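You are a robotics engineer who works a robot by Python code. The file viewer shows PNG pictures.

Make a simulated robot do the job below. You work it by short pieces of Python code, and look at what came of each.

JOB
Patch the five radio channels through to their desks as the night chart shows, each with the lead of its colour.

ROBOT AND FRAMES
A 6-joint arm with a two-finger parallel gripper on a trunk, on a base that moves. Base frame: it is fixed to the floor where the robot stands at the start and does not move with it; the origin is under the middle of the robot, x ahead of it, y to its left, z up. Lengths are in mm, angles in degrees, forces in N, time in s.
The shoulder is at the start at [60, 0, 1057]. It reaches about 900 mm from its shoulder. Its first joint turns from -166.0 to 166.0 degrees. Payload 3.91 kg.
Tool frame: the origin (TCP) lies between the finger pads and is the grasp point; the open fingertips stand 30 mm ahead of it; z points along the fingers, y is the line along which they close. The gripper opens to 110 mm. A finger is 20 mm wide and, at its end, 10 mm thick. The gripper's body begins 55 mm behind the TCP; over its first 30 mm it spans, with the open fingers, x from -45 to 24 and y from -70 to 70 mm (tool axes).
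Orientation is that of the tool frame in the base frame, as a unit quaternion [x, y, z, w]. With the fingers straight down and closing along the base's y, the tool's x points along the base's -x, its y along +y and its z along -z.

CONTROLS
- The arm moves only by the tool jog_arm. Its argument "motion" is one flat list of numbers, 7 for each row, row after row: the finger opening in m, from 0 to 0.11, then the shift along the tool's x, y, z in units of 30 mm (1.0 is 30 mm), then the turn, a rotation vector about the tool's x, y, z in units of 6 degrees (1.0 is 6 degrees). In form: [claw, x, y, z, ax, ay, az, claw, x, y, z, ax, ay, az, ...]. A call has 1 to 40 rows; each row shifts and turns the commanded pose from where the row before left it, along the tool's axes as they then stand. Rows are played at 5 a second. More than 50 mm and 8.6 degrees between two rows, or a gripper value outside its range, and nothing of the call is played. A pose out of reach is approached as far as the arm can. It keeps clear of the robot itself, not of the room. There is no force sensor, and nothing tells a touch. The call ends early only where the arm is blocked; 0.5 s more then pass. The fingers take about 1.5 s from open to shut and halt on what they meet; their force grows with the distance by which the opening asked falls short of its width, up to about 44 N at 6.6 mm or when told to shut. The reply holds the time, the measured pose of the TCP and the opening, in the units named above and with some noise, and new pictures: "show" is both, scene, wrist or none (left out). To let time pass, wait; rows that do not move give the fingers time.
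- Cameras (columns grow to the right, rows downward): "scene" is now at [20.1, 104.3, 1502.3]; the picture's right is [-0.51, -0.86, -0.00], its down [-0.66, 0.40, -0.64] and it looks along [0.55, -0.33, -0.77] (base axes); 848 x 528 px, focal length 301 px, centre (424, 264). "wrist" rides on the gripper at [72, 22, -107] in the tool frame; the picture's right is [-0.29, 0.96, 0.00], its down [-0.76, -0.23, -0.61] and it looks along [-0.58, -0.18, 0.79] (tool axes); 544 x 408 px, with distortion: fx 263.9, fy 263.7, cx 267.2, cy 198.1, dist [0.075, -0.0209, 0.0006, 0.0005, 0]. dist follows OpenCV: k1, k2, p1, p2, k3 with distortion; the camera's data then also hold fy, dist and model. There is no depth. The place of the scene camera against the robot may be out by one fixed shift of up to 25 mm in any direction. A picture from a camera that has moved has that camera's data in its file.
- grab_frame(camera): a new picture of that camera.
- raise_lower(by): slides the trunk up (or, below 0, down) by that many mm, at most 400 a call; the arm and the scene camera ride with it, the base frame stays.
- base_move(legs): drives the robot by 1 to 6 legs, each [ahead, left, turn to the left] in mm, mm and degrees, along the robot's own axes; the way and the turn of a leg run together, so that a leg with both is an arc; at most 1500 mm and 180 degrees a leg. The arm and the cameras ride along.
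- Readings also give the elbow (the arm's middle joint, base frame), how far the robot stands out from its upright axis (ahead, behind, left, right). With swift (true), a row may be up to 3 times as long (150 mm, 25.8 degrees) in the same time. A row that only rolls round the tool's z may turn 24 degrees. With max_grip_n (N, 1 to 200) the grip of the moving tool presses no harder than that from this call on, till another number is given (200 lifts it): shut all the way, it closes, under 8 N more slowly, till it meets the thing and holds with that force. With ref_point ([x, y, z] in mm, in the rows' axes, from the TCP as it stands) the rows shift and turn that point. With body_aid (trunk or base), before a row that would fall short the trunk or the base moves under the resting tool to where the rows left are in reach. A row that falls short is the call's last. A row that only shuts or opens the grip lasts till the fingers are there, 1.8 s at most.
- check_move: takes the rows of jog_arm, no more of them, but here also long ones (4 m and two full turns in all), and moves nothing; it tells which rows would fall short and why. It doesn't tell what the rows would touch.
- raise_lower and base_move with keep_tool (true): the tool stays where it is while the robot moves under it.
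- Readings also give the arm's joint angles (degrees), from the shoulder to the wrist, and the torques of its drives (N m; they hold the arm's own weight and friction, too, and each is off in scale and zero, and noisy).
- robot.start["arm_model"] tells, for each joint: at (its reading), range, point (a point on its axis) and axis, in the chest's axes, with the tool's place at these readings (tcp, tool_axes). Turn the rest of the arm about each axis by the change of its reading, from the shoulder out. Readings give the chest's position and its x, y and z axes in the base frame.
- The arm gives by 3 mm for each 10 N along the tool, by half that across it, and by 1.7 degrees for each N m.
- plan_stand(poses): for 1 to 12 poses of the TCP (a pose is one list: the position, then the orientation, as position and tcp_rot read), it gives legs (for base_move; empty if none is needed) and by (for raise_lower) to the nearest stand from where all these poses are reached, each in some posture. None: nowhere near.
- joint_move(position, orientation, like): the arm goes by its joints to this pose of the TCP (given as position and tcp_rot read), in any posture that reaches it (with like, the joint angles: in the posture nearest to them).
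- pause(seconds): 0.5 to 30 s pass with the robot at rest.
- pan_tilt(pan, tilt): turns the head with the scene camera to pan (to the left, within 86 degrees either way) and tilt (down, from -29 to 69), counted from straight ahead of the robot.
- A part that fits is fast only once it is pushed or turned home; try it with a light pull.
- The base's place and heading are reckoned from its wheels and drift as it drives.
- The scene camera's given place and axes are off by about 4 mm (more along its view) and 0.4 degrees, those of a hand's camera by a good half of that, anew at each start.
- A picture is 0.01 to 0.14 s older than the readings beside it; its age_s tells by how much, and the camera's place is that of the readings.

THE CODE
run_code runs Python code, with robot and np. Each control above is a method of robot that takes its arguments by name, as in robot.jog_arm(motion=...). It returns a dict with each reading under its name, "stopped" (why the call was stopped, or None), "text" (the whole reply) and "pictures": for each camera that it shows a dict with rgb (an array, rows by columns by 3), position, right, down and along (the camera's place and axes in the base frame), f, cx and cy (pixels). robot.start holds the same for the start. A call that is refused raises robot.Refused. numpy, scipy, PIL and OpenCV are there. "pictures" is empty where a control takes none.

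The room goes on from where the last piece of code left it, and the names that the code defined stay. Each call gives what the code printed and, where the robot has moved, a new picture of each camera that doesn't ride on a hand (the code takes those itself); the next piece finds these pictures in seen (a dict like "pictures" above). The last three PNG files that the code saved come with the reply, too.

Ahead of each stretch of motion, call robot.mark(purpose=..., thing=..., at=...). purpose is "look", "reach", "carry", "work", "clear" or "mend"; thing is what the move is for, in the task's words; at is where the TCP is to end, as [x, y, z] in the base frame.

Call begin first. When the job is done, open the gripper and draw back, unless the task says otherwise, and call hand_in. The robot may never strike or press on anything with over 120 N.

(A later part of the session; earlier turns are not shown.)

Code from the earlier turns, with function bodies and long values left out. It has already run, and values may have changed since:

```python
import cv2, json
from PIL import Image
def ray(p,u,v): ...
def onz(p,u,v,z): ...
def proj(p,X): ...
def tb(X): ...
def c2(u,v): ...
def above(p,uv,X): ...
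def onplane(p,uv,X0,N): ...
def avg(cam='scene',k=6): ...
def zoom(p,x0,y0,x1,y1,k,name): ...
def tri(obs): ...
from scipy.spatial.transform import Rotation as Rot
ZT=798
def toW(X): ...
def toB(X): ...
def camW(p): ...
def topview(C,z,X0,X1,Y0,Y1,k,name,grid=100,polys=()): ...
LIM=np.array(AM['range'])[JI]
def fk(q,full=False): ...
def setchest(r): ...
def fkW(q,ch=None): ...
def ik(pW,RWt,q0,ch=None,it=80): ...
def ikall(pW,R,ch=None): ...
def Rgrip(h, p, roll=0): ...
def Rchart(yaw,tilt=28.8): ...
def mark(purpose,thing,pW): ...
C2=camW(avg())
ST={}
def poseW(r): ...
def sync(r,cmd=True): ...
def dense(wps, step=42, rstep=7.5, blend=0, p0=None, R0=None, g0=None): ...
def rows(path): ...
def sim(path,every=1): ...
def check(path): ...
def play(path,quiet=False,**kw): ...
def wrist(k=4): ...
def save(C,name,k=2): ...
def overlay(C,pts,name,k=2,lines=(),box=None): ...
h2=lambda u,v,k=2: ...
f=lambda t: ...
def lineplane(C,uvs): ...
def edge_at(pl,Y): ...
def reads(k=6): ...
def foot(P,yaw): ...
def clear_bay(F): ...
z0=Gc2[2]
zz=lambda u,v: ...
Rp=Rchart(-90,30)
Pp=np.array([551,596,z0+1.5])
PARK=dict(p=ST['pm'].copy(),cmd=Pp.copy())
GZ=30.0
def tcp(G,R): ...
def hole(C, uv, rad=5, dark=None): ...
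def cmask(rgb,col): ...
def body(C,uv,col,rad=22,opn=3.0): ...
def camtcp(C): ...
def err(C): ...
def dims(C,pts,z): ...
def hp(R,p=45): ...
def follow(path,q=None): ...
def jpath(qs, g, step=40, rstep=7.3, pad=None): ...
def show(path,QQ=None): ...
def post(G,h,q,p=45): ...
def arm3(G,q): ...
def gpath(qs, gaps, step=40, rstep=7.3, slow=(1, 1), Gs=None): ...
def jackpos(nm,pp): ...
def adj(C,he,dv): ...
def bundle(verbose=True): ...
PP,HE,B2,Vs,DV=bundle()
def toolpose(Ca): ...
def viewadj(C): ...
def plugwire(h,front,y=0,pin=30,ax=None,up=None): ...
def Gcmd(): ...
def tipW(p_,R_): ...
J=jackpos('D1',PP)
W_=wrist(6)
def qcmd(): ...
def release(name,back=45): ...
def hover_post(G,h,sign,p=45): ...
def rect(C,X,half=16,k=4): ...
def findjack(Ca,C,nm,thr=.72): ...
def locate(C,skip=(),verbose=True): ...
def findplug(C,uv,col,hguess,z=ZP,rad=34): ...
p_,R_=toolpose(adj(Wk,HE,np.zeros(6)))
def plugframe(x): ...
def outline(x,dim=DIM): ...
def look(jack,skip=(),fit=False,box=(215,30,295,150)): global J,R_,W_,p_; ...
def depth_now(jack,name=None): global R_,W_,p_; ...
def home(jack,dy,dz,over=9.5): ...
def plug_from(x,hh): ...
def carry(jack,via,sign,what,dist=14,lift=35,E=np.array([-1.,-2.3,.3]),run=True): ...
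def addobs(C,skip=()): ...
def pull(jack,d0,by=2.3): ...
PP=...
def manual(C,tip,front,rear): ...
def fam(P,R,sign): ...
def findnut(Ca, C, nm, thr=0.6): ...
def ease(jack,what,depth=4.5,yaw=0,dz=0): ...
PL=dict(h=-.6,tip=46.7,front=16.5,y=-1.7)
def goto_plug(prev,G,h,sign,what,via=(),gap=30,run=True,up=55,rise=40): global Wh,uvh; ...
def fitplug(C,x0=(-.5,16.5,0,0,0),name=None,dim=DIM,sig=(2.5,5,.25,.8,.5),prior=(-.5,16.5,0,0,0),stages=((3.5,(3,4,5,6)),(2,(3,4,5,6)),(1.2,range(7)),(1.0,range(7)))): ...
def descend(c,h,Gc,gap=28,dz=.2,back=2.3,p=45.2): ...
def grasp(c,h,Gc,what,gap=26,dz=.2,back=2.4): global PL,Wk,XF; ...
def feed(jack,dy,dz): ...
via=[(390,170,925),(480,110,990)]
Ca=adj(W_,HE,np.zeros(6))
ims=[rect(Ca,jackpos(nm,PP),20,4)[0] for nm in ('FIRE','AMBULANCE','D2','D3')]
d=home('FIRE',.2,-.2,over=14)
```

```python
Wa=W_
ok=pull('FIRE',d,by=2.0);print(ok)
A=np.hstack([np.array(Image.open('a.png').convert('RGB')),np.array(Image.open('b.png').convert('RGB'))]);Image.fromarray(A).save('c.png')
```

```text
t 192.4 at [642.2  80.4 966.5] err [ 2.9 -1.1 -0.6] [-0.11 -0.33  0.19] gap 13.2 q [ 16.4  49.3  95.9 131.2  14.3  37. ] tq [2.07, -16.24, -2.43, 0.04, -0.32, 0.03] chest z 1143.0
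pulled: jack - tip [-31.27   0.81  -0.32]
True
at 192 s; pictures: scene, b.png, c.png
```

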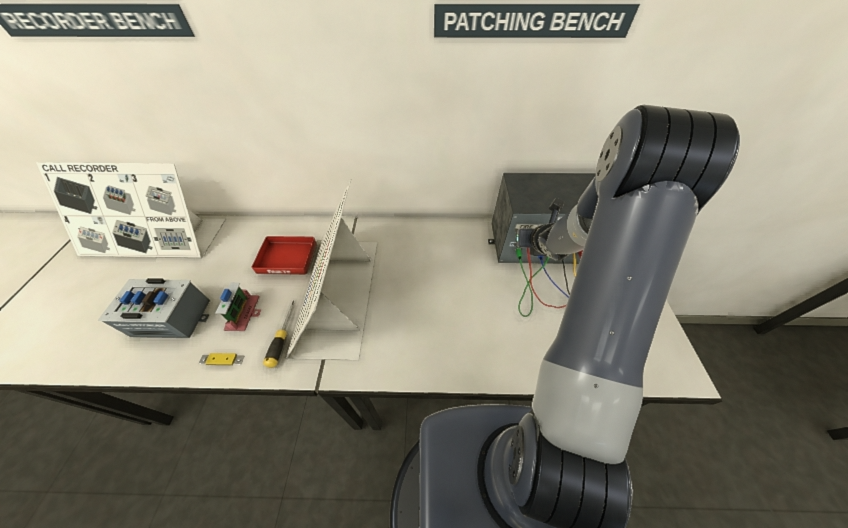

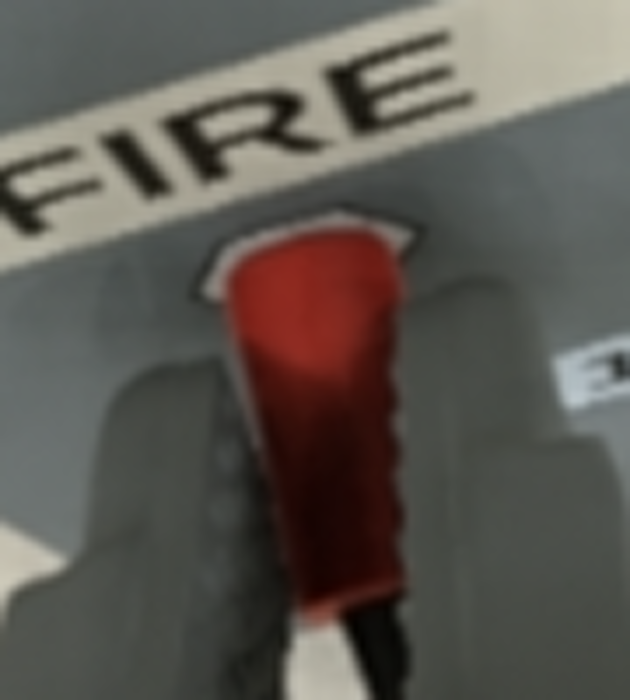

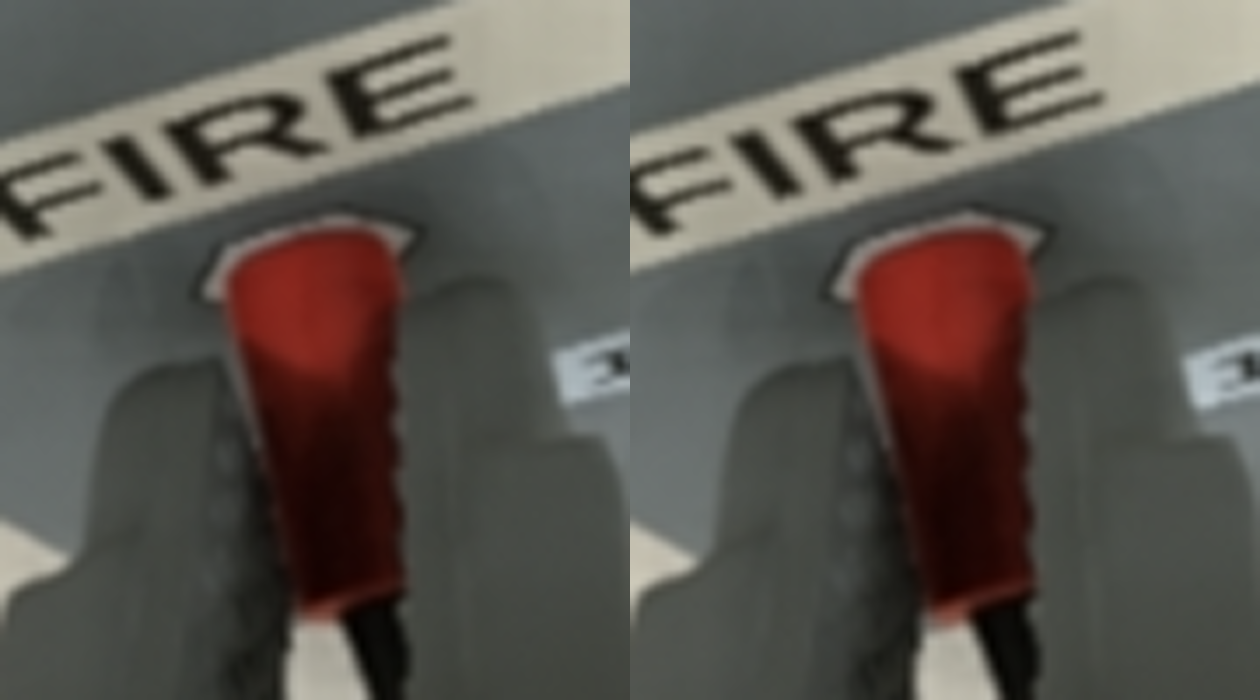

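```python
R=ST['R'];P=ST['p']+[1,0,0]
rel=[[P,R,30.],[P-R[:,2]*12,R,30.],[P-R[:,2]*45,R,30.]]
q1=follow(rel);print(q1,R.round(2),GZ)
Ph=Pp-Rp[:,2]*72
for q in ikall(Ph,Rp):print('hover',q.round(0))
for q in ikall(np.array([560,500,1105.]),Rp):print('pre',q.round(0))
for q in ikall(Pp,Rp):print('grip',q.round(0))
print(LIM,Pp,PARK,z0)
print(Rp.round(2))
```

```text
[ 17.83  41.74 102.54 124.78  14.11  42.68] [[ 0.71 -0.01  0.71]
 [-0.   -1.   -0.  ]
 [ 0.71  0.   -0.71]] 30.0
hover [-28.  43.  67.  31.  58.  16.]
hover [ -28.   43.   67. -149.  -58. -164.]
pre [-22.  40.  72.  32.  59.   8.]
pre [ -22.   40.   72. -148.  -59. -172.]
grip [-32.  50.  66.  33.  51.  15.]
grip [ -32.   50.   66. -147.  -51. -165.]
[[-164.  164.]
 [ -84.  118.]
 [   2.  152.]
 [-164.  164.]
 [-115.  115.]
 [-172.  172.]] [ 551.    596.   1046.35] {'p': array([ 549.41,  595.87, 1045.1 ]), 'cmd': array([ 551.  ,  596.  , 1046.35])} 1044.849364905389
[[-1.   -0.   -0.  ]
 [-0.    0.87  0.5 ]
 [ 0.    0.5  -0.87]]
at 192 s; pictures: none, as the robot has not moved
```

```python
qpre=ikall(np.array([556,505,1112.]),Rp)[0];qh=ikall(Ph,Rp)[0]
qs=[q1,qpre,qh]
path,QQ=gpath(qs,[30,32,32],slow=(1.5,1.8))
HAND=np.array([[x,y,z] for x in(-45,24) for y in(-70,70) for z in(-55,-85)]+[[72+a,22+b,-107+c] for a in(-20,25) for b in(-25,25) for c in(-20,15)]+[[a,b,30] for a in(-10,10) for b in(-26,26)],float)
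def boxd(p,lo,hi): return np.linalg.norm(np.maximum(np.maximum(np.array(lo)-p,p-np.array(hi)),0),axis=-1)
for (P,R,g),q in zip(path,QQ):
    H=P+HAND@R.T
    print(P.round(0),q.round(0),'bay %.0f'%boxd(H,[678,-290,800],[900,127,1022]).min(),'chart %.0f'%boxd(H,[330,575,800],[770,735,1066]).min(),'minz',H[:,2].min().round(0))
print(len(path))
```

```text
[ 606.   81. 1006.] [ 19.  41. 103. 120.  17.  40.] bay 41 chart 423 minz 977.0
[ 604.   82. 1013.] [ 21.  40. 104. 115.  21.  37.] bay 41 chart 424 minz 983.0
[ 601.   84. 1020.] [ 22.  40. 104. 110.  24.  34.] bay 41 chart 424 minz 989.0
[ 599.   87. 1027.] [ 23.  39. 104. 106.  27.  32.] bay 41 chart 425 minz 994.0
[ 597.   91. 1034.] [ 24.  38. 104. 101.  30.  29.] bay 43 chart 425 minz 1000.0
[ 595.   97. 1040.] [ 24.  38. 103.  96.  32.  27.] bay 46 chart 425 minz 1006.0
[ 593.  104. 1046.] [ 25.  37. 103.  92.  35.  25.] bay 50 chart 425 minz 1011.0
[ 591.  113. 1053.] [ 25.  37. 102.  87.  38.  23.] bay 53 chart 424 minz 1016.0
[ 589.  123. 1059.] [ 24.  36. 101.  83.  40.  21.] bay 56 chart 420 minz 1021.0
[ 587.  134. 1064.] [ 24.  36. 100.  78.  42.  19.] bay 60 chart 409 minz 1026.0
[ 586.  148. 1070.] [23. 35. 99. 74. 45. 17.] bay 67 chart 398 minz 1031.0
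[ 585.  162. 1075.] [21. 35. 98. 70. 47. 16.] bay 79 chart 385 minz 1035.0
[ 583.  179. 1080.] [20. 34. 97. 66. 48. 15.] bay 95 chart 371 minz 1040.0
[ 582.  197. 1084.] [17. 34. 96. 63. 50. 14.] bay 113 chart 351 minz 1044.0
[ 580.  217. 1089.] [15. 34. 94. 59. 52. 13.] bay 134 chart 328 minz 1048.0
[ 579.  238. 1093.] [12. 33. 93. 55. 53. 12.] bay 153 chart 304 minz 1052.0
[ 577.  261. 1097.] [ 9. 33. 91. 52. 55. 11.] bay 151 chart 279 minz 1056.0
[ 576.  287. 1100.] [ 5. 33. 89. 49. 56. 11.] bay 153 chart 252 minz 1059.0
[ 574.  315. 1103.] [ 2. 34. 87. 46. 57. 10.] bay 162 chart 223 minz 1062.0
[ 571.  345. 1106.] [-3. 34. 85. 43. 58. 10.] bay 177 chart 193 minz 1065.0
[ 569.  378. 1108.] [-7. 35. 83. 40. 58. 10.] bay 200 chart 160 minz 1068.0
[ 565.  415. 1110.] [-12.  36.  80.  37.  59.   9.] bay 230 chart 125 minz 1070.0
[ 561.  454. 1111.] [-17.  37.  77.  35.  59.   9.] bay 264 chart 89 minz 1072.0
[ 557.  492. 1112.] [-21.  39.  73.  33.  59.   9.] bay 301 chart 56 minz 1073.0
[ 554.  531. 1111.] [-26.  41.  70.  31.  59.  12.] bay 337 chart 32 minz 1072.0
[ 551.  560. 1109.] [-28.  43.  67.  31.  58.  16.] bay 362 chart 23 minz 1070.0
26
at 192 s; pictures: none, as the robot has not moved
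```

```python
r=play(release('red lead'))
mark('reach','night chart',Pp)
r=play(path)
Wc=wrist(4);save(Wc,'a.png')
S=camW(avg());topview(S,ZT,250,760,-380,200,2,'b.png');zoom(S,470,160,700,400,4,'c.png')
```

```text
t 193.7 at [608.2  81.5 997. ] err [-0.3 -0.3 -1.9] [-0.13 -0.18 -0.33] gap 30.6 q [ 17.6  42.2 102.4 127.4  14.1  40.3] tq [-0.47, -16.67, -4.23, 0.06, 0.54, -0.02] chest z 1143.1
t 200.1 at [ 550.   559.2 1106.4] err [-1.  -0.8 -2.3] [-0.34 -0.11 -0.03] gap 32.2 q [-28.5  43.2  67.1  30.7  57.9  15.6] tq [-0.08, -19.84, -6.59, 0.63, -0.05, -0.03] chest z 1144.1
at 200 s; pictures: scene, a.png, b.png, c.png
```

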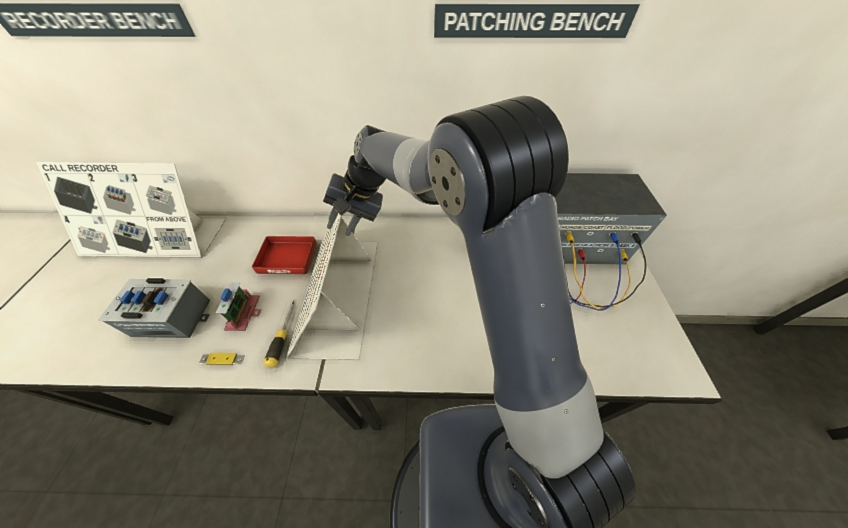

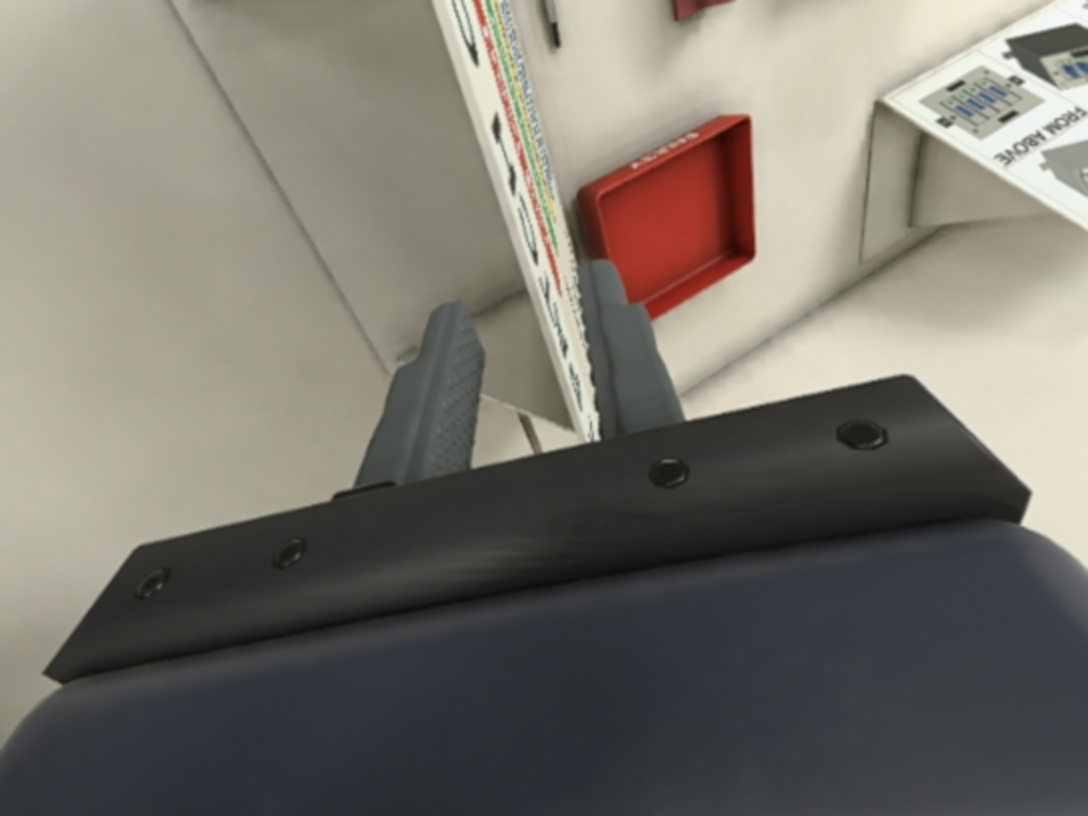

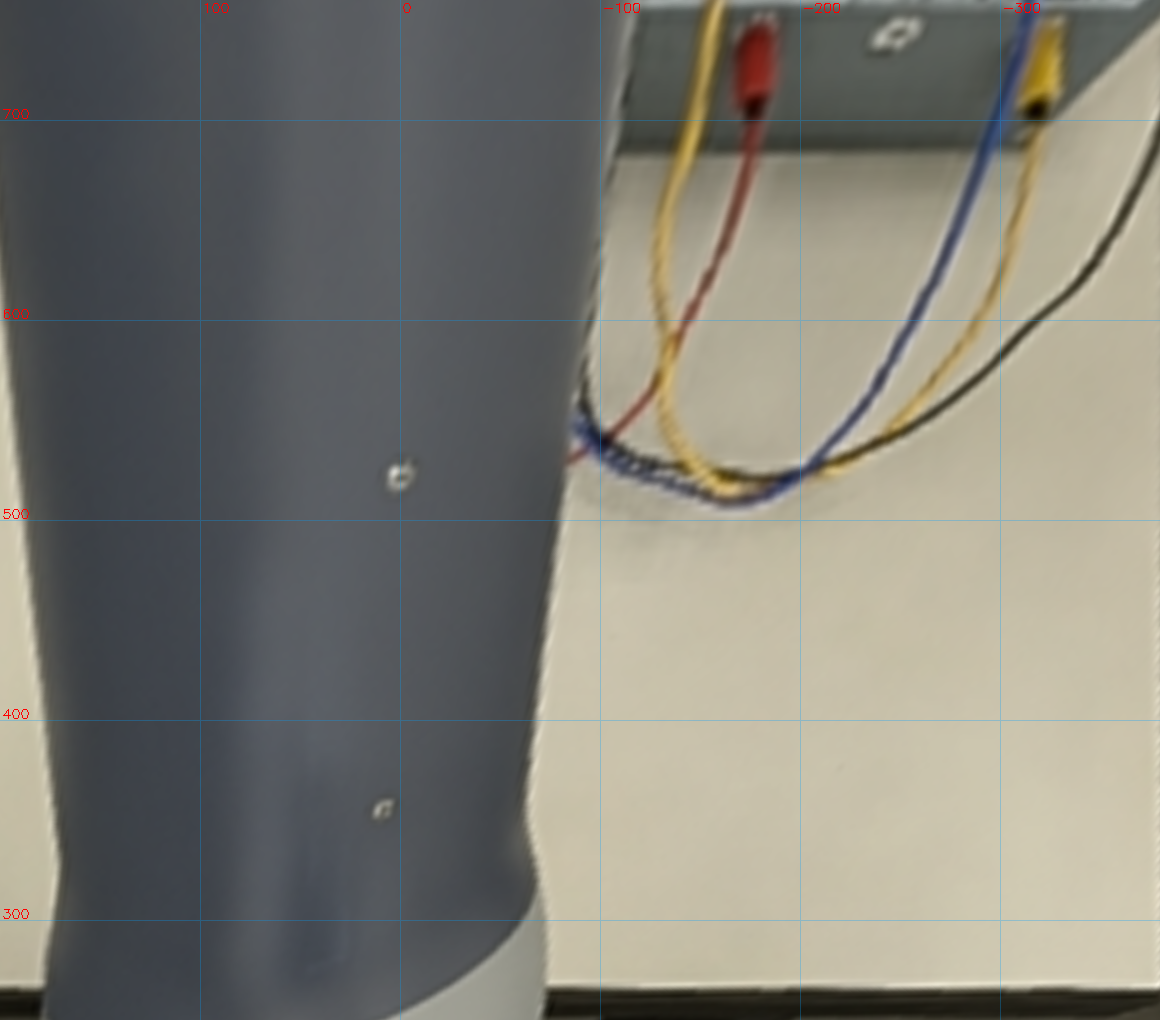

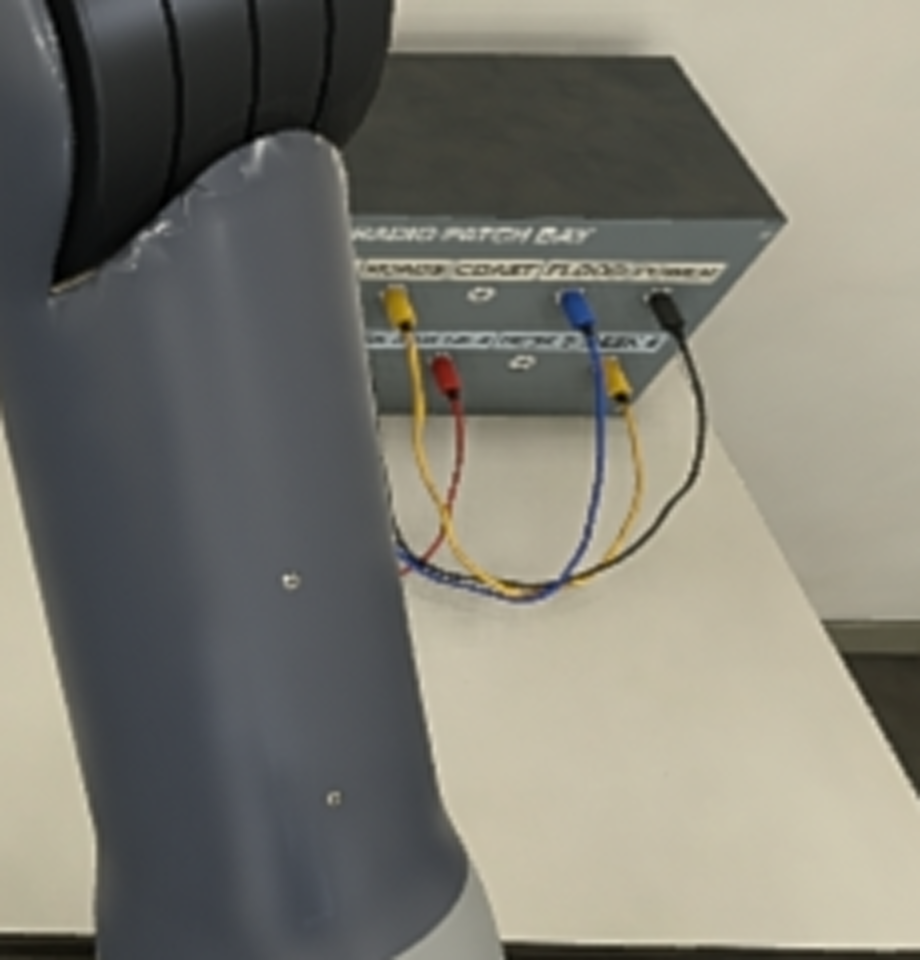

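```python
Wc2=adj(Wc,HE,np.zeros(6))
E=np.array([[x,585,1065.] for x in np.linspace(400,700,7)])
print(proj(Wc2,E).round(0)*2)
qg=ikall(Pp,Rp)[0]
wp2=[(551,594,z0+22,-90),(545,540,z0+30,-80),(505,450,z0+30,-50),(455,350,z0+26,-20),(412,230,z0+22,-4),(400,100,z0+18,0),(400,-60,z0+14,0),(402,-120,z0+6,0),(420,-125,z0+1.5,0),(510,-125,z0+1.5,0)]
pth=dense([(np.array(w[:3]),Rchart(w[3],30),0) for w in wp2],step=36,blend=1,p0=Pp,R0=Rp,g0=0)
q=qg.copy()
for P,R,g in pth:
    q,er=ik(P,R,q);yaw=np.degrees(np.arctan2(R[0,0],-R[1,0]));F=foot(P,yaw)
    pts=np.concatenate([np.linspace(F[i],F[(i+1)%4],100) for i in range(4)])
    m=(pts[:,1]<90)&(pts[:,1]>-240)
    print(P.round(0),round(yaw),q.round(0),'er %.1f'%er,'minX %.0f at Y %.0f'%tuple(F[F[:,0].argmin()]),'maxY %.0f'%F[:,1].max(),'rear in cord zone',pts[m,0].max().round(0) if m.any() else None)
print(len(pth))
```

```text
[[ 254. -564.]
 [ 386. -168.]
 [ 478.  110.]
 [ 534.  282.]
 [ 572.  400.]
 [ 602.  488.]
 [ 624.  558.]]
[ 550.  588. 1063.] -90 [-31.  49.  66.  32.  53.  15.] er 0.0 minX 337 at Y 528 maxY 723 rear in cord zone None
[ 548.  567. 1071.] -85 [-29.  47.  67.  33.  57.   9.] er 0.0 minX 324 at Y 683 maxY 720 rear in cord zone None
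[ 543.  541. 1074.] -80 [-26.  46.  69.  33.  60.   2.] er 0.0 minX 310 at Y 637 maxY 711 rear in cord zone None
[ 535.  518. 1075.] -72 [-24.  45.  70.  33.  65.  -7.] er 0.0 minX 291 at Y 582 maxY 710 rear in cord zone None
[ 525.  495. 1075.] -65 [-22.  44.  71.  32.  69. -15.] er 0.0 minX 275 at Y 527 maxY 707 rear in cord zone None
[ 515.  472. 1075.] -58 [-20.  44.  72.  31.  73. -23.] er 0.0 minX 263 at Y 472 maxY 701 rear in cord zone None
[ 504.  449. 1075.] -50 [-19.  43.  74.  29.  76. -30.] er 0.0 minX 254 at Y 416 maxY 690 rear in cord zone None
[ 492.  425. 1074.] -42 [-17.  42.  75.  26.  79. -38.] er 0.0 minX 249 at Y 359 maxY 673 rear in cord zone None
[ 480.  400. 1073.] -35 [-16.  41.  77.  23.  82. -46.] er 0.0 minX 247 at Y 303 maxY 652 rear in cord zone None
[ 468.  375. 1072.] -28 [-15.  40.  79.  20.  84. -53.] er 0.0 minX 249 at Y 248 maxY 626 rear in cord zone None
[ 455.  349. 1071.] -20 [-13.  39.  82.  16.  85. -61.] er 0.0 minX 256 at Y 195 maxY 595 rear in cord zone None
[ 444.  320. 1070.] -16 [-11.  37.  85.  14.  85. -67.] er 0.0 minX 256 at Y 152 maxY 562 rear in cord zone None
[ 434.  290. 1069.] -12 [ -8.  36.  88.  11.  85. -72.] er 0.0 minX 257 at Y 110 maxY 526 rear in cord zone 451.0
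[ 423.  260. 1068.] -8 [ -6.  34.  90.   7.  85. -78.] er 0.0 minX 259 at Y 68 maxY 490 rear in cord zone 459.0
[ 414.  229. 1067.] -4 [ -3.  33.  92.   4.  84. -84.] er 0.0 minX 264 at Y 26 maxY 451 rear in cord zone 464.0
[ 409.  198. 1066.] -3 [  2.  33.  94.   1.  84. -88.] er 0.0 minX 263 at Y -8 maxY 417 rear in cord zone 463.0
[ 406.  165. 1065.] -2 [  6.  33.  94.  -1.  83. -92.] er 0.0 minX 264 at Y -43 maxY 383 rear in cord zone 463.0
[ 403.  132. 1064.] -1 [ 10.  33.  94.  -4.  83. -96.] er 0.0 minX 264 at Y -78 maxY 348 rear in cord zone 462.0
[ 401.  100. 1063.] 0 [  14.   33.   93.   -6.   83. -100.] er 0.0 minX 266 at Y 313 maxY 313 rear in cord zone 461.0
[ 400.   68. 1062.] 0 [  18.   34.   92.   -8.   83. -104.] er 0.0 minX 265 at Y 281 maxY 281 rear in cord zone 460.0
[ 400.   36. 1061.] 0 [  22.   36.   90.  -10.   83. -107.] er 0.0 minX 265 at Y 249 maxY 249 rear in cord zone 460.0
[ 400.    4. 1060.] 0 [  26.   37.   87.  -12.   84. -110.] er 0.0 minX 265 at Y 217 maxY 217 rear in cord zone 460.0
[ 400.  -28. 1060.] 0 [  29.   39.   84.  -14.   84. -114.] er 0.0 minX 265 at Y 185 maxY 185 rear in cord zone 460.0
[ 400.  -60. 1058.] 0 [  33.   41.   80.  -15.   85. -117.] er 0.0 minX 265 at Y 154 maxY 154 rear in cord zone 460.0
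[ 401.  -90. 1055.] 0 [  35.   44.   77.  -16.   85. -119.] er 0.0 minX 266 at Y 123 maxY 123 rear in cord zone 461.0
[ 406. -114. 1051.] 0 [  37.   46.   72.  -17.   86. -121.] er 0.0 minX 271 at Y 99 maxY 99 rear in cord zone 466.0
[ 423. -124. 1047.] 0 [  37.   49.   68.  -17.   88. -122.] er 0.0 minX 288 at Y 89 maxY 89 rear in cord zone 483.0
[ 450. -125. 1046.] 0 [  36.   53.   62.  -16.   91. -121.] er 0.0 minX 315 at Y 88 maxY 88 rear in cord zone 510.0
[ 480. -125. 1046.] 0 [  34.   56.   54.  -16.   95. -121.] er 0.0 minX 345 at Y 88 maxY 88 rear in cord zone 540.0
[ 510. -125. 1046.] 0 [  32.   61.   46.  -15.   99. -120.] er 0.0 minX 375 at Y 88 maxY 88 rear in cord zone 570.0
30
at 200 s; pictures: none, as the robot has not moved
```

```python
p=dense([(Pp-Rp[:,2]*30,Rp,28,24),(Pp,Rp,18,16)])+[[Pp.copy(),Rp.copy(),0.]]
r=play(p)
Wg=wrist(4);save(Wg,'a.png')
```

```text
t 201.8 at [ 552.3  593.  1044.8] err [ 1.3 -3.  -1.5] [-0.16 -0.38  0.02] gap 2.7 q [-31.4  50.7  65.4  32.6  51.4  14.5] tq [0.13, -18.95, -5.06, 0.34, 0.07, -0.23] chest z 1144.1
at 202 s; pictures: scene, a.png
```

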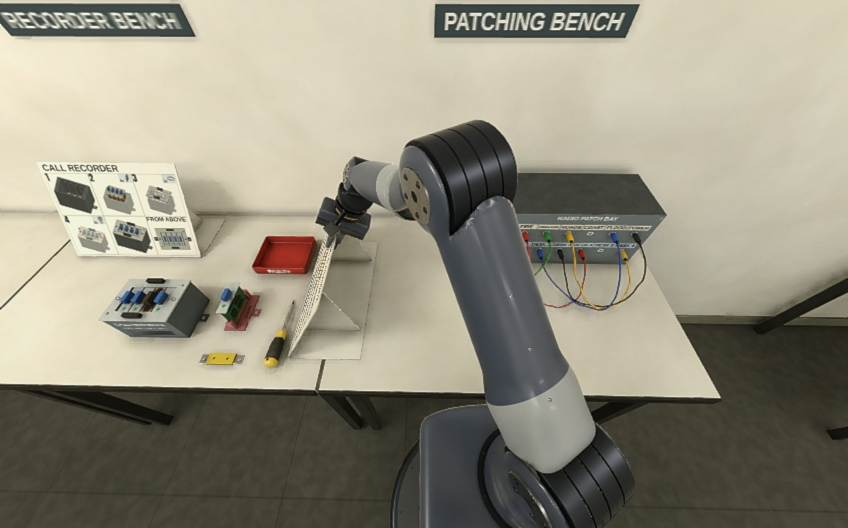

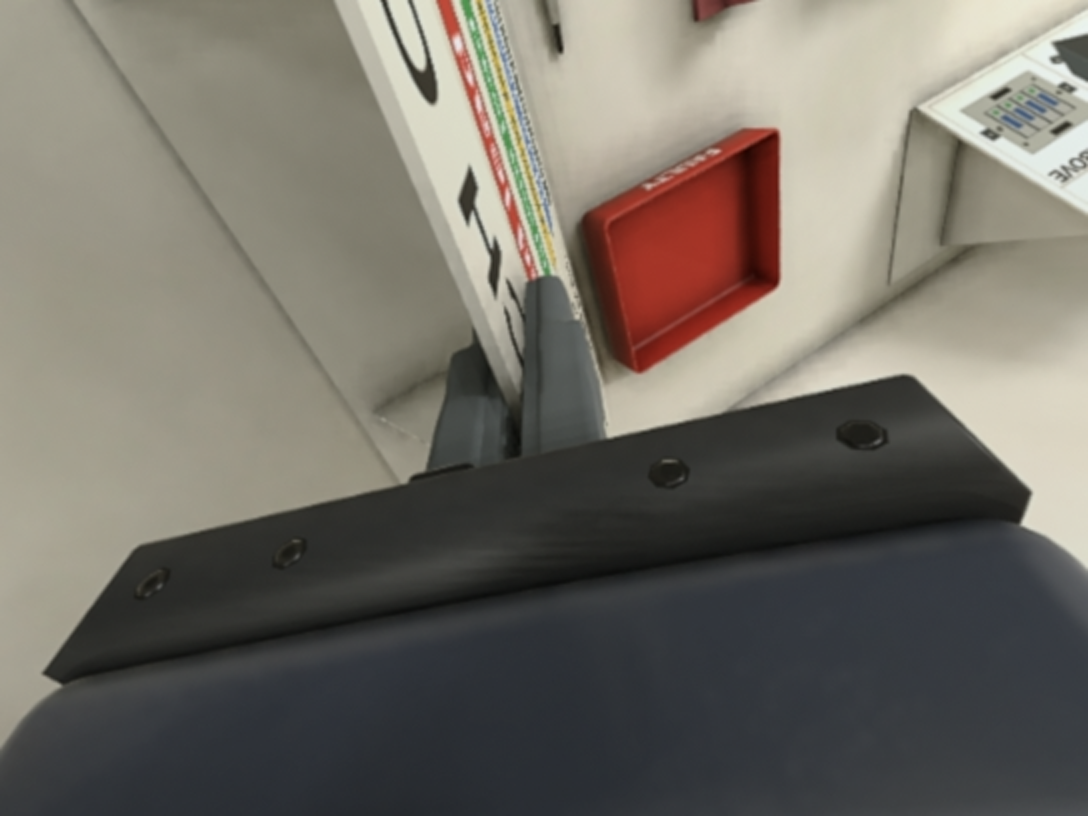

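```python
wp2=[(551,593,z0+22,-90),(545,540,z0+32,-80),(505,450,z0+32,-50),(452,355,z0+28,-19),(406,240,z0+24,-3),(393,110,z0+20,0),(392,-60,z0+16,0),(396,-122,z0+7,0)]
pth=dense([(np.array(w[:3]),Rchart(w[3],30),0) for w in wp2],step=36,blend=1)
txt=robot.check_move(motion=rows(pth))['text'];print(txt,len(pth))
if 'short' not in txt.lower() or 'no row' in txt.lower() or 'none' in txt.lower():
    pass
```

```text
every row is in reach 27
at 202 s; pictures: scene
```

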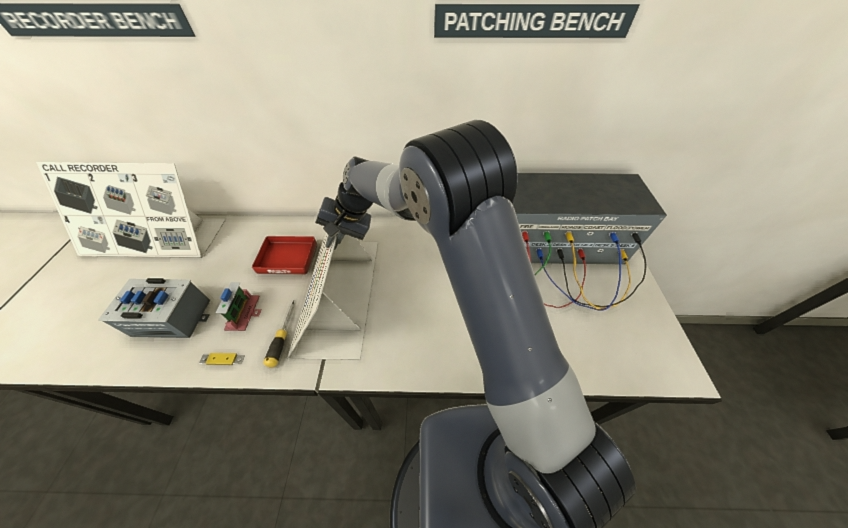

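```python
mark('carry','night chart',np.array([508,-125,z0]))
r=play(pth)
Wg2=wrist(4);save(Wg2,'a.png')
S=camW(avg());zoom(S,480,150,740,420,4,'c.png')
```

```text
t 207.8 at [ 394.5 -124.1 1051.3] err [-1.5 -2.1 -0.5] [-0.29 -0.45 -0.1 ] gap 2.7 q [  38.8   45.7   73.5  -17.8   85.1 -122.3] tq [-0.51, -20.01, -5.99, -0.49, 0.83, 0.0] chest z 1144.5
at 208 s; pictures: scene, a.png, c.png
```

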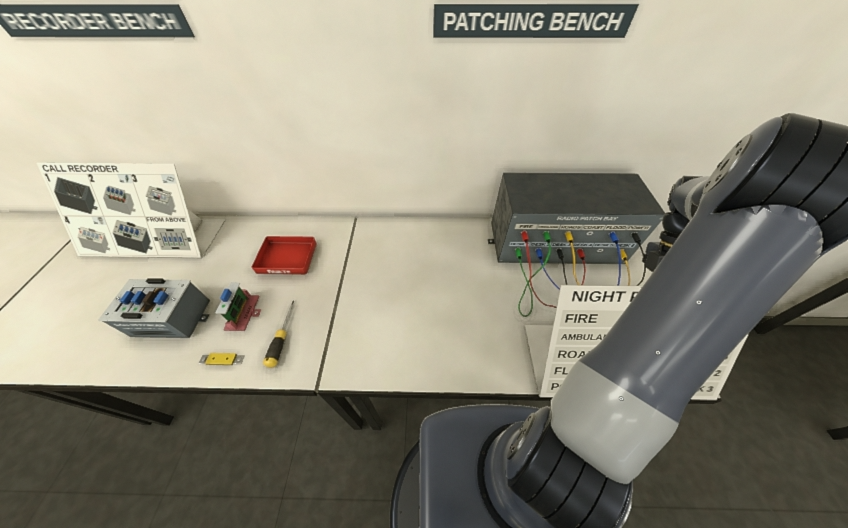

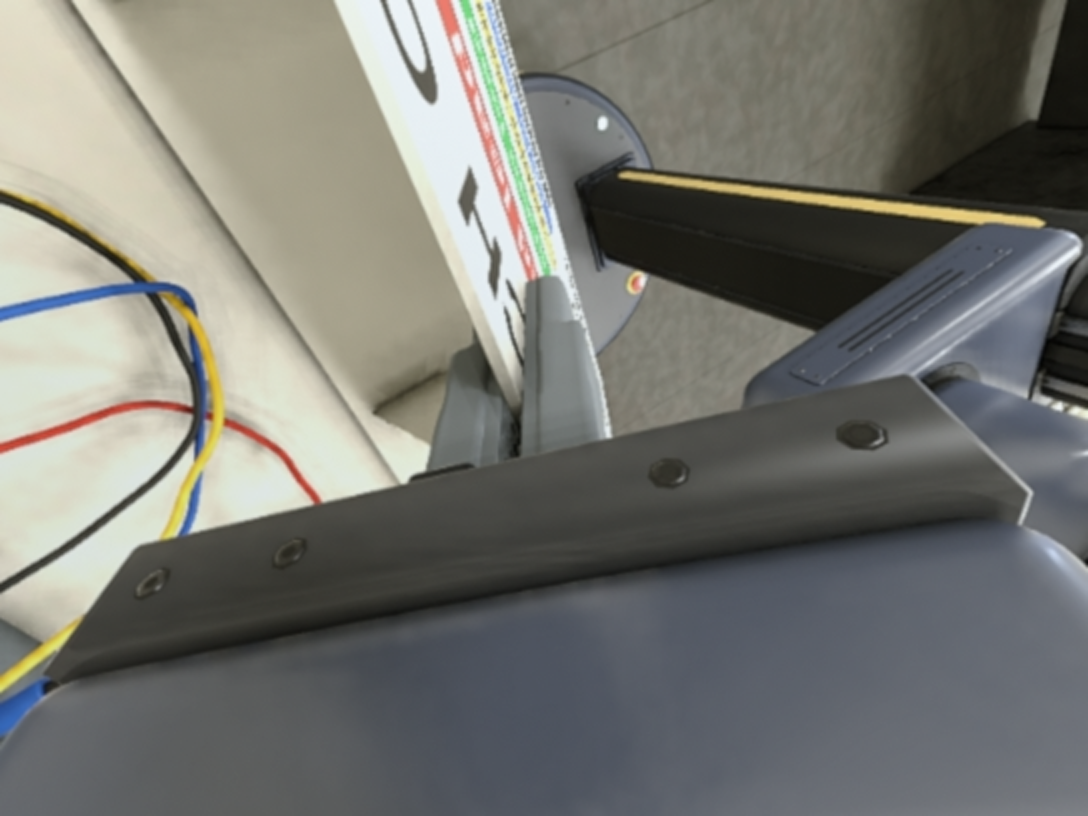

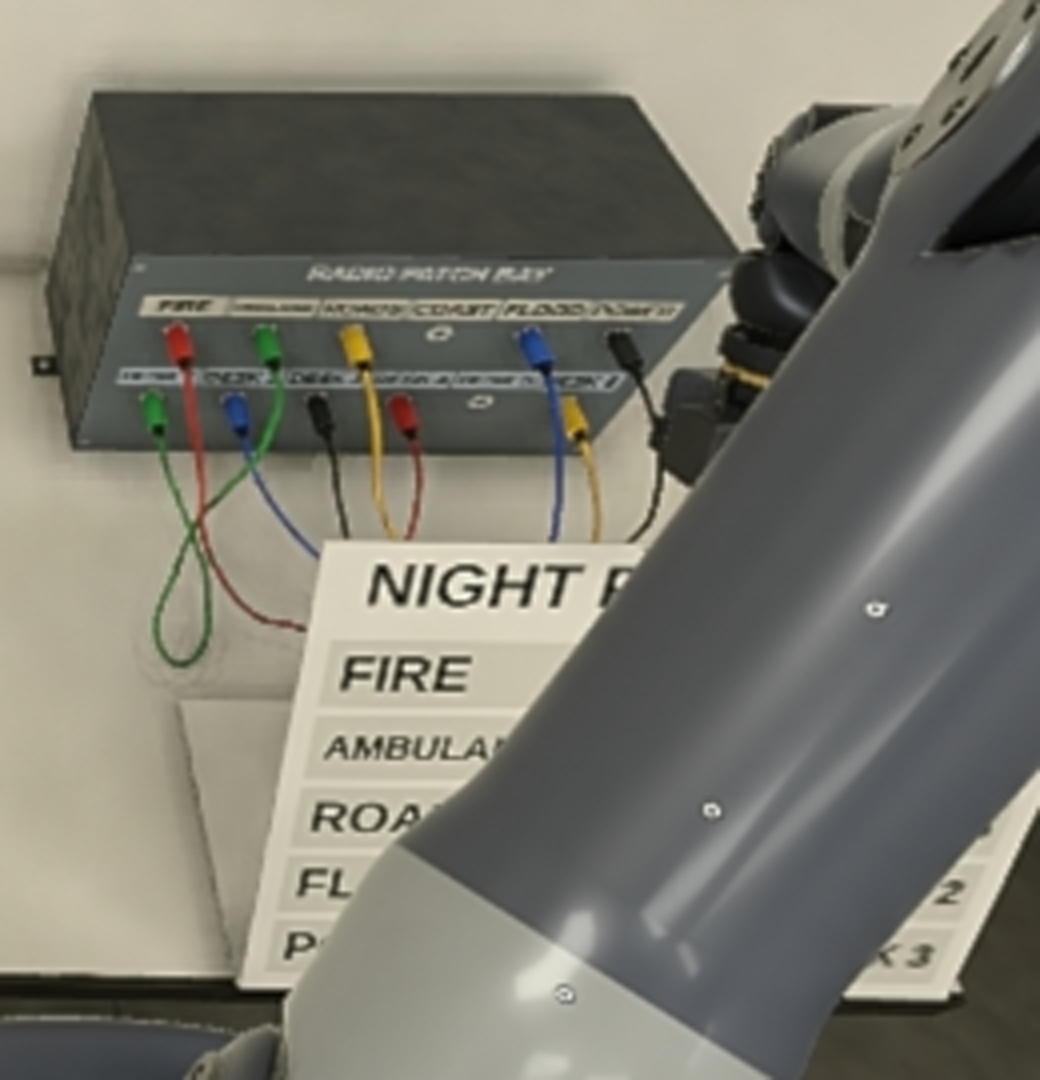

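```python
A=lambda C:np.stack([C['right'],C['down'],C['along']],1)
up0=A(Wg).T@[0,0,1.];n=A(Wg2)@up0;print('foot normal now',np.degrees(n[:2]))
corr=Rot.from_rotvec(np.cross(n,[0,0,1.]));print(np.degrees(corr.as_rotvec()))
print(Wg['position'],Wg2['position'])
# foot's left rear corner, green loop tip from the scene picture
for u,v,z in [(480+180/4,150+700/4,ZT+9),(480+180/4,150+664/4,ZT+2),(480+240/4,150+987/4,ZT+9)]: print(onz(S,u,v,z) if onz.__code__.co_argcount==4 else onz(S,(u,v),z))
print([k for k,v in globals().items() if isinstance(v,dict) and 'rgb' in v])
```

```text
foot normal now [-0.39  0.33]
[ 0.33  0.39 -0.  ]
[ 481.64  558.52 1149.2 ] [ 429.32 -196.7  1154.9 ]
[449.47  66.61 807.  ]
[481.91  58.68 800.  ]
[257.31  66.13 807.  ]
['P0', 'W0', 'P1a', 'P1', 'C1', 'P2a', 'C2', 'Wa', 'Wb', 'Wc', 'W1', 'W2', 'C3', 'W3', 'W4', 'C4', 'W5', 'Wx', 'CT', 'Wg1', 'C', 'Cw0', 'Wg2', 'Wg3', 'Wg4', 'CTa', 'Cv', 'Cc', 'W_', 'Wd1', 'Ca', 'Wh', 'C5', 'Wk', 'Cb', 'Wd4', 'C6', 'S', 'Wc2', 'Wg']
at 208 s; pictures: none, as the robot has not moved
```

```python
Rl=corr.as_matrix()@Rchart(0,30)
p=dense([(np.array([412,-124,z0+1.2]),Rl,0,10),(np.array([445,-124,z0+.8]),Rl,0,18),(np.array([508,-124,z0+.8]),Rl,0,13)])
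check(p)
r=play(p)
Wg3=wrist(4);save(Wg3,'a.png');print(np.degrees((A(Wg3)@up0)[:2]))
S=camW(avg());zoom(S,480,150,740,420,4,'c.png')
```

```text
every row is in reach
t 210.1 at [ 507.6 -128.8 1044.1] err [-0.4 -4.8 -1.5] [-0.16 -0.06 -0.1 ] gap 2.7 q [  32.6   60.7   46.1  -15.4   99.5 -120.4] tq [-1.2, -23.32, -6.32, -0.11, 0.62, -0.1] chest z 1144.6
[0.47 0.01]
at 210 s; pictures: scene, a.png, c.png
```

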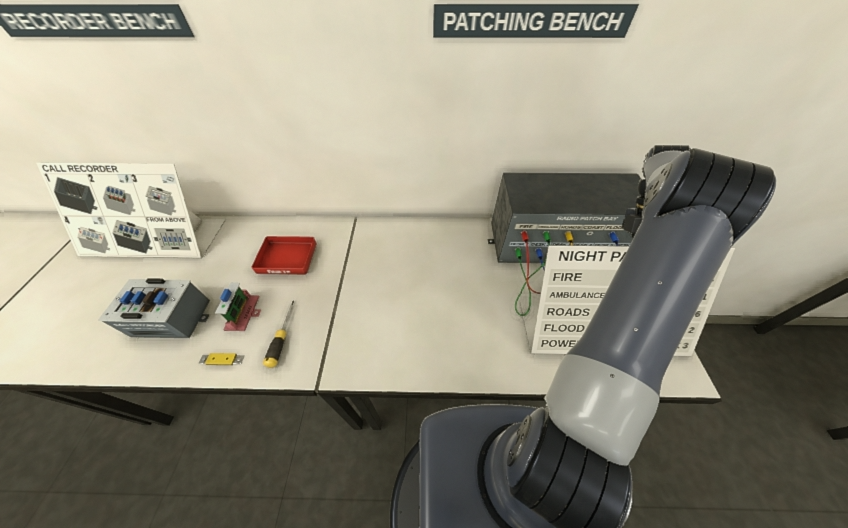

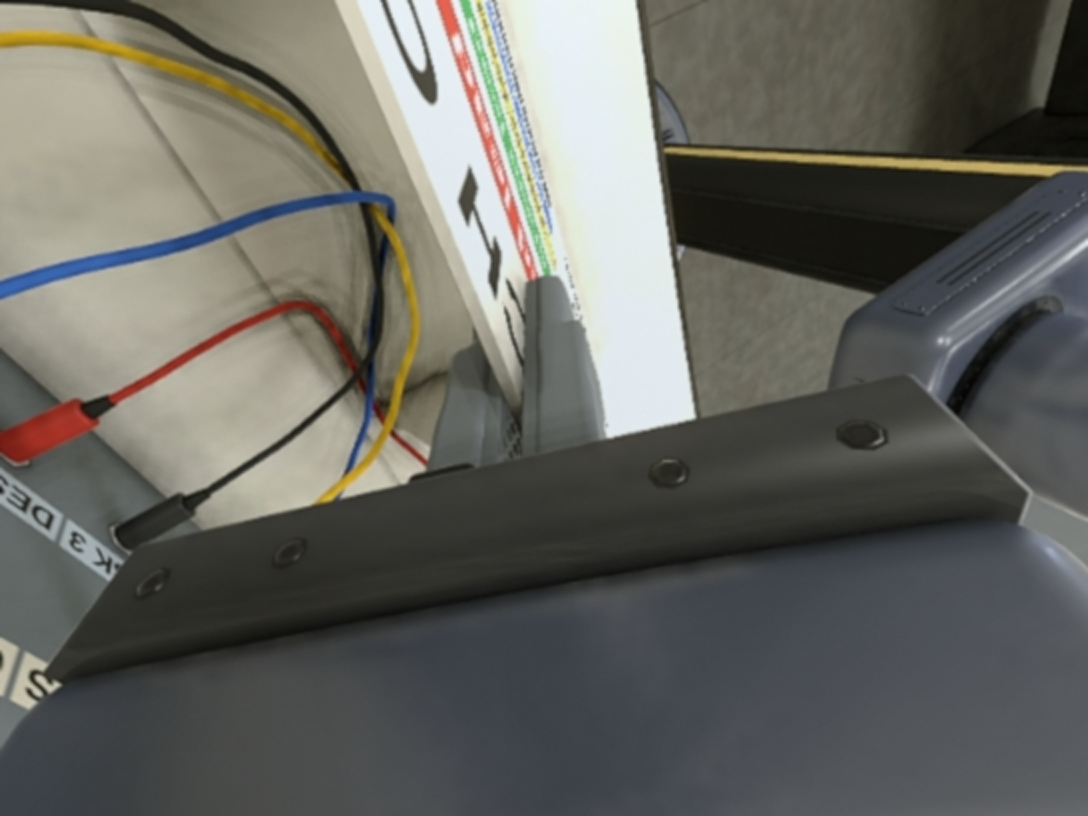

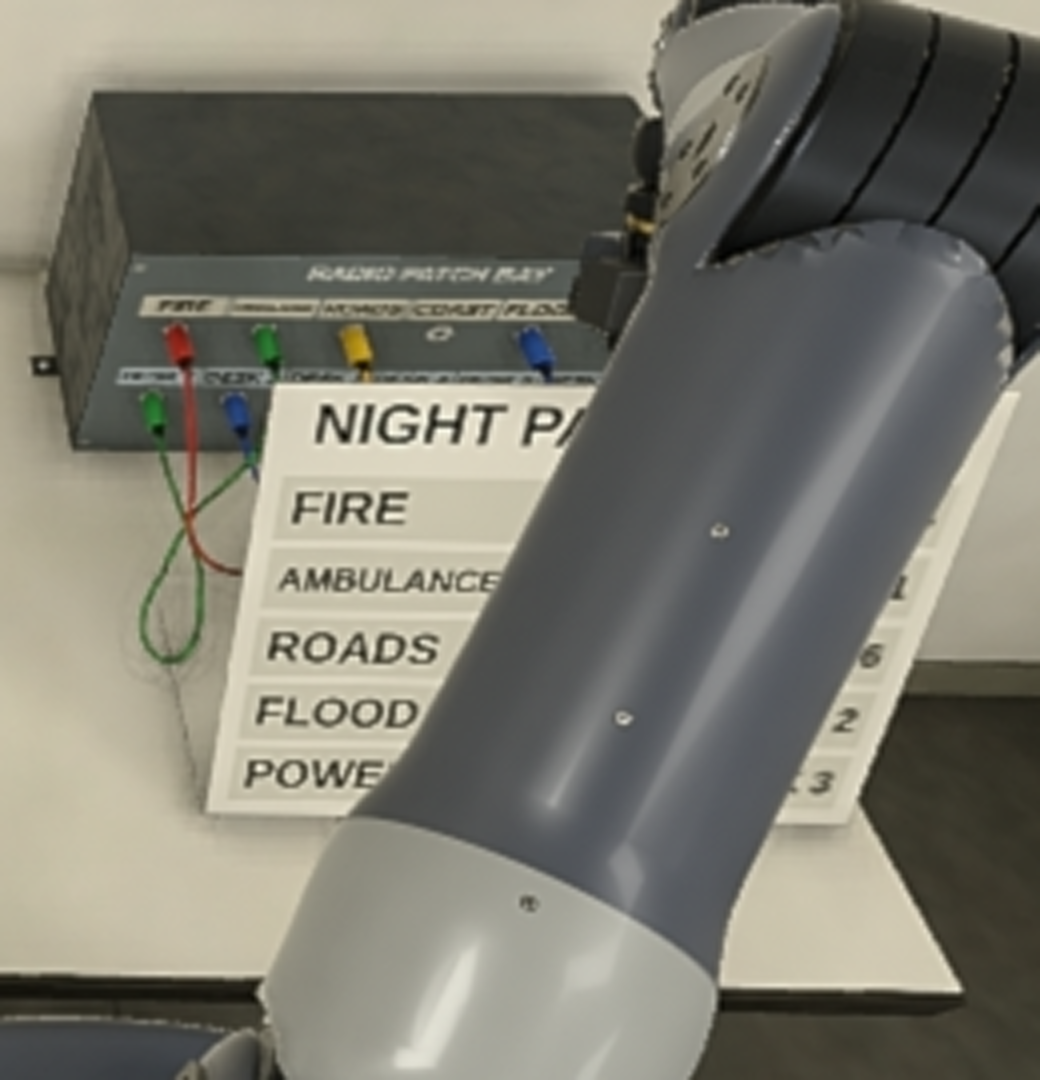

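```python
for k in ['P0','P1','C1','C2','C3','C4','CT']:
    C=globals()[k];print(k,C['rgb'].shape,np.round(C['position']),np.round(C['along'],2))
print(np.round(S['position']),np.round(S['along'],2))
def ov(C,name):
    Ls=[]
    for Pc in (np.array([531,-125.]),np.array([507.6,-128.8])):
        o=Pc+[0,-20]
        Ls.append([[o[0]-135,o[1]+213,ZT],[o[0]-135,o[1]-213,ZT]])
    overlay(C,[],name,k=3,lines=Ls)
ims=[]
for C in (C2,S):
    topview(C,ZT,250,700,-400,200,1,'t.png');ims.append(np.array(Image.open('t.png').convert('RGB')))
Image.fromarray(np.hstack(ims)).save('a.png')
Image.fromarray(C2['rgb']).save('b.png')
import os;os.remove('t.png')
```

```text
P0 (528, 848, 3) [  20.  104. 1502.] [ 0.55 -0.33 -0.77]
P1 (528, 848, 3) [ 316. -509. 1500.] [ 0.58  0.19 -0.79]
C1 (528, 848, 3) [  30.  152. 1500.] [ 0.62  0.01 -0.79]
C2 (528, 848, 3) [  54.  346. 1587.] [ 0.62  0.01 -0.79]
C3 (528, 848, 3) [  56.  349. 1587.] [ 0.61  0.01 -0.79]
C4 (528, 848, 3) [  56.  348. 1587.] [ 0.61  0.01 -0.79]
CT (408, 544, 3) [  72.   21. -107.] [-0.58 -0.18  0.8 ]
[  56.  346. 1587.] [ 0.61  0.01 -0.79]
at 210 s; pictures: a.png, b.png
```

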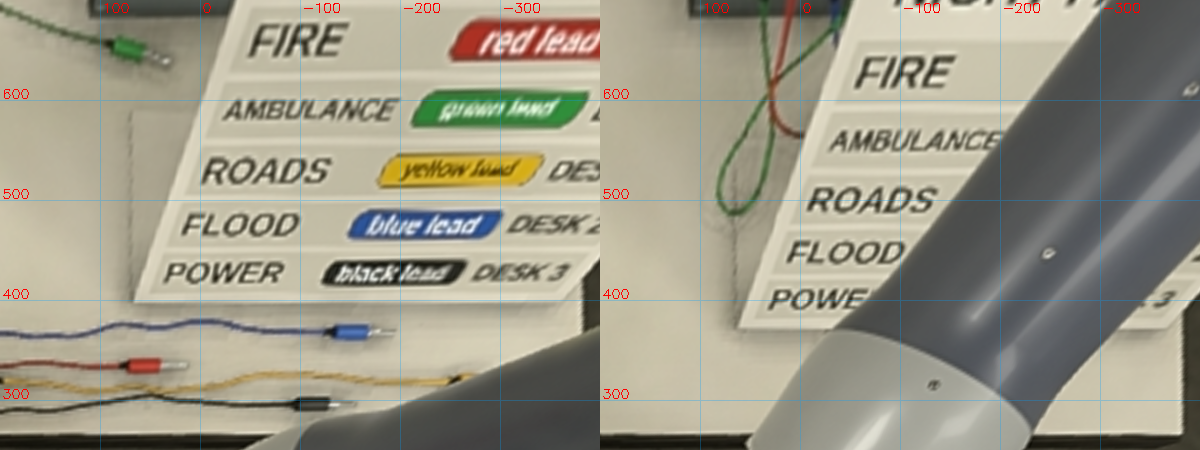

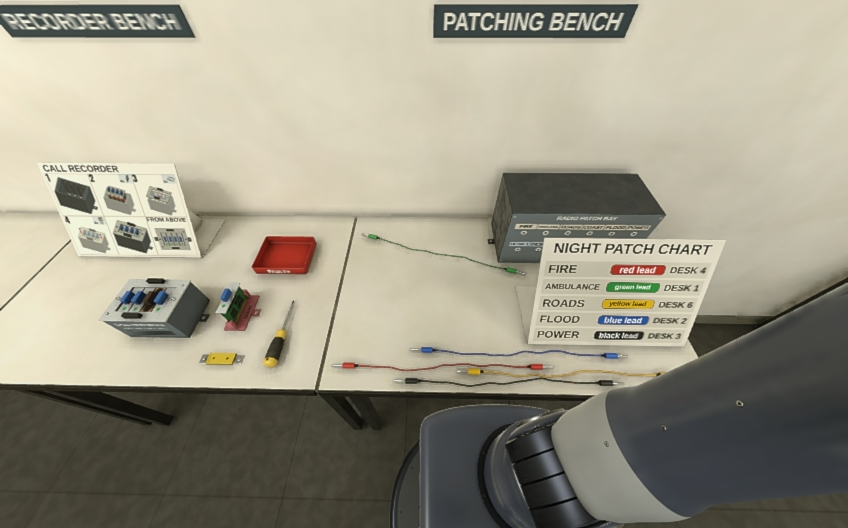

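```python
P0_=ST['p'].copy();R0_=ST['R'].copy()
Pend=np.array([440,40,1190.])
p=[[P0_,R0_,32.]]+dense([(P0_+[21,0,36],Rchart(0,26),32,22),(P0_+[22,0,76],Rchart(0,15),36,25)],g0=32)
check(p)
mark('clear','night chart',Pend)
r=play(p)
Wf=wrist(6);save(Wf,'a.png')
S2=camW(avg());zoom(S2,480,150,740,420,4,'c.png')
```

```text
every row is in reach
t 212.6 at [ 530.6 -125.2 1118.5] err [ 0.6 -1.2 -3.1] [ 0.08  0.03 -0.12] gap 36.7 q [  33.8   50.8   47.8   -8.    94.1 -122.4] tq [-0.3, -21.78, -6.61, -0.19, 0.21, 0.05] chest z 1144.5
at 213 s; pictures: scene, a.png, c.png
```

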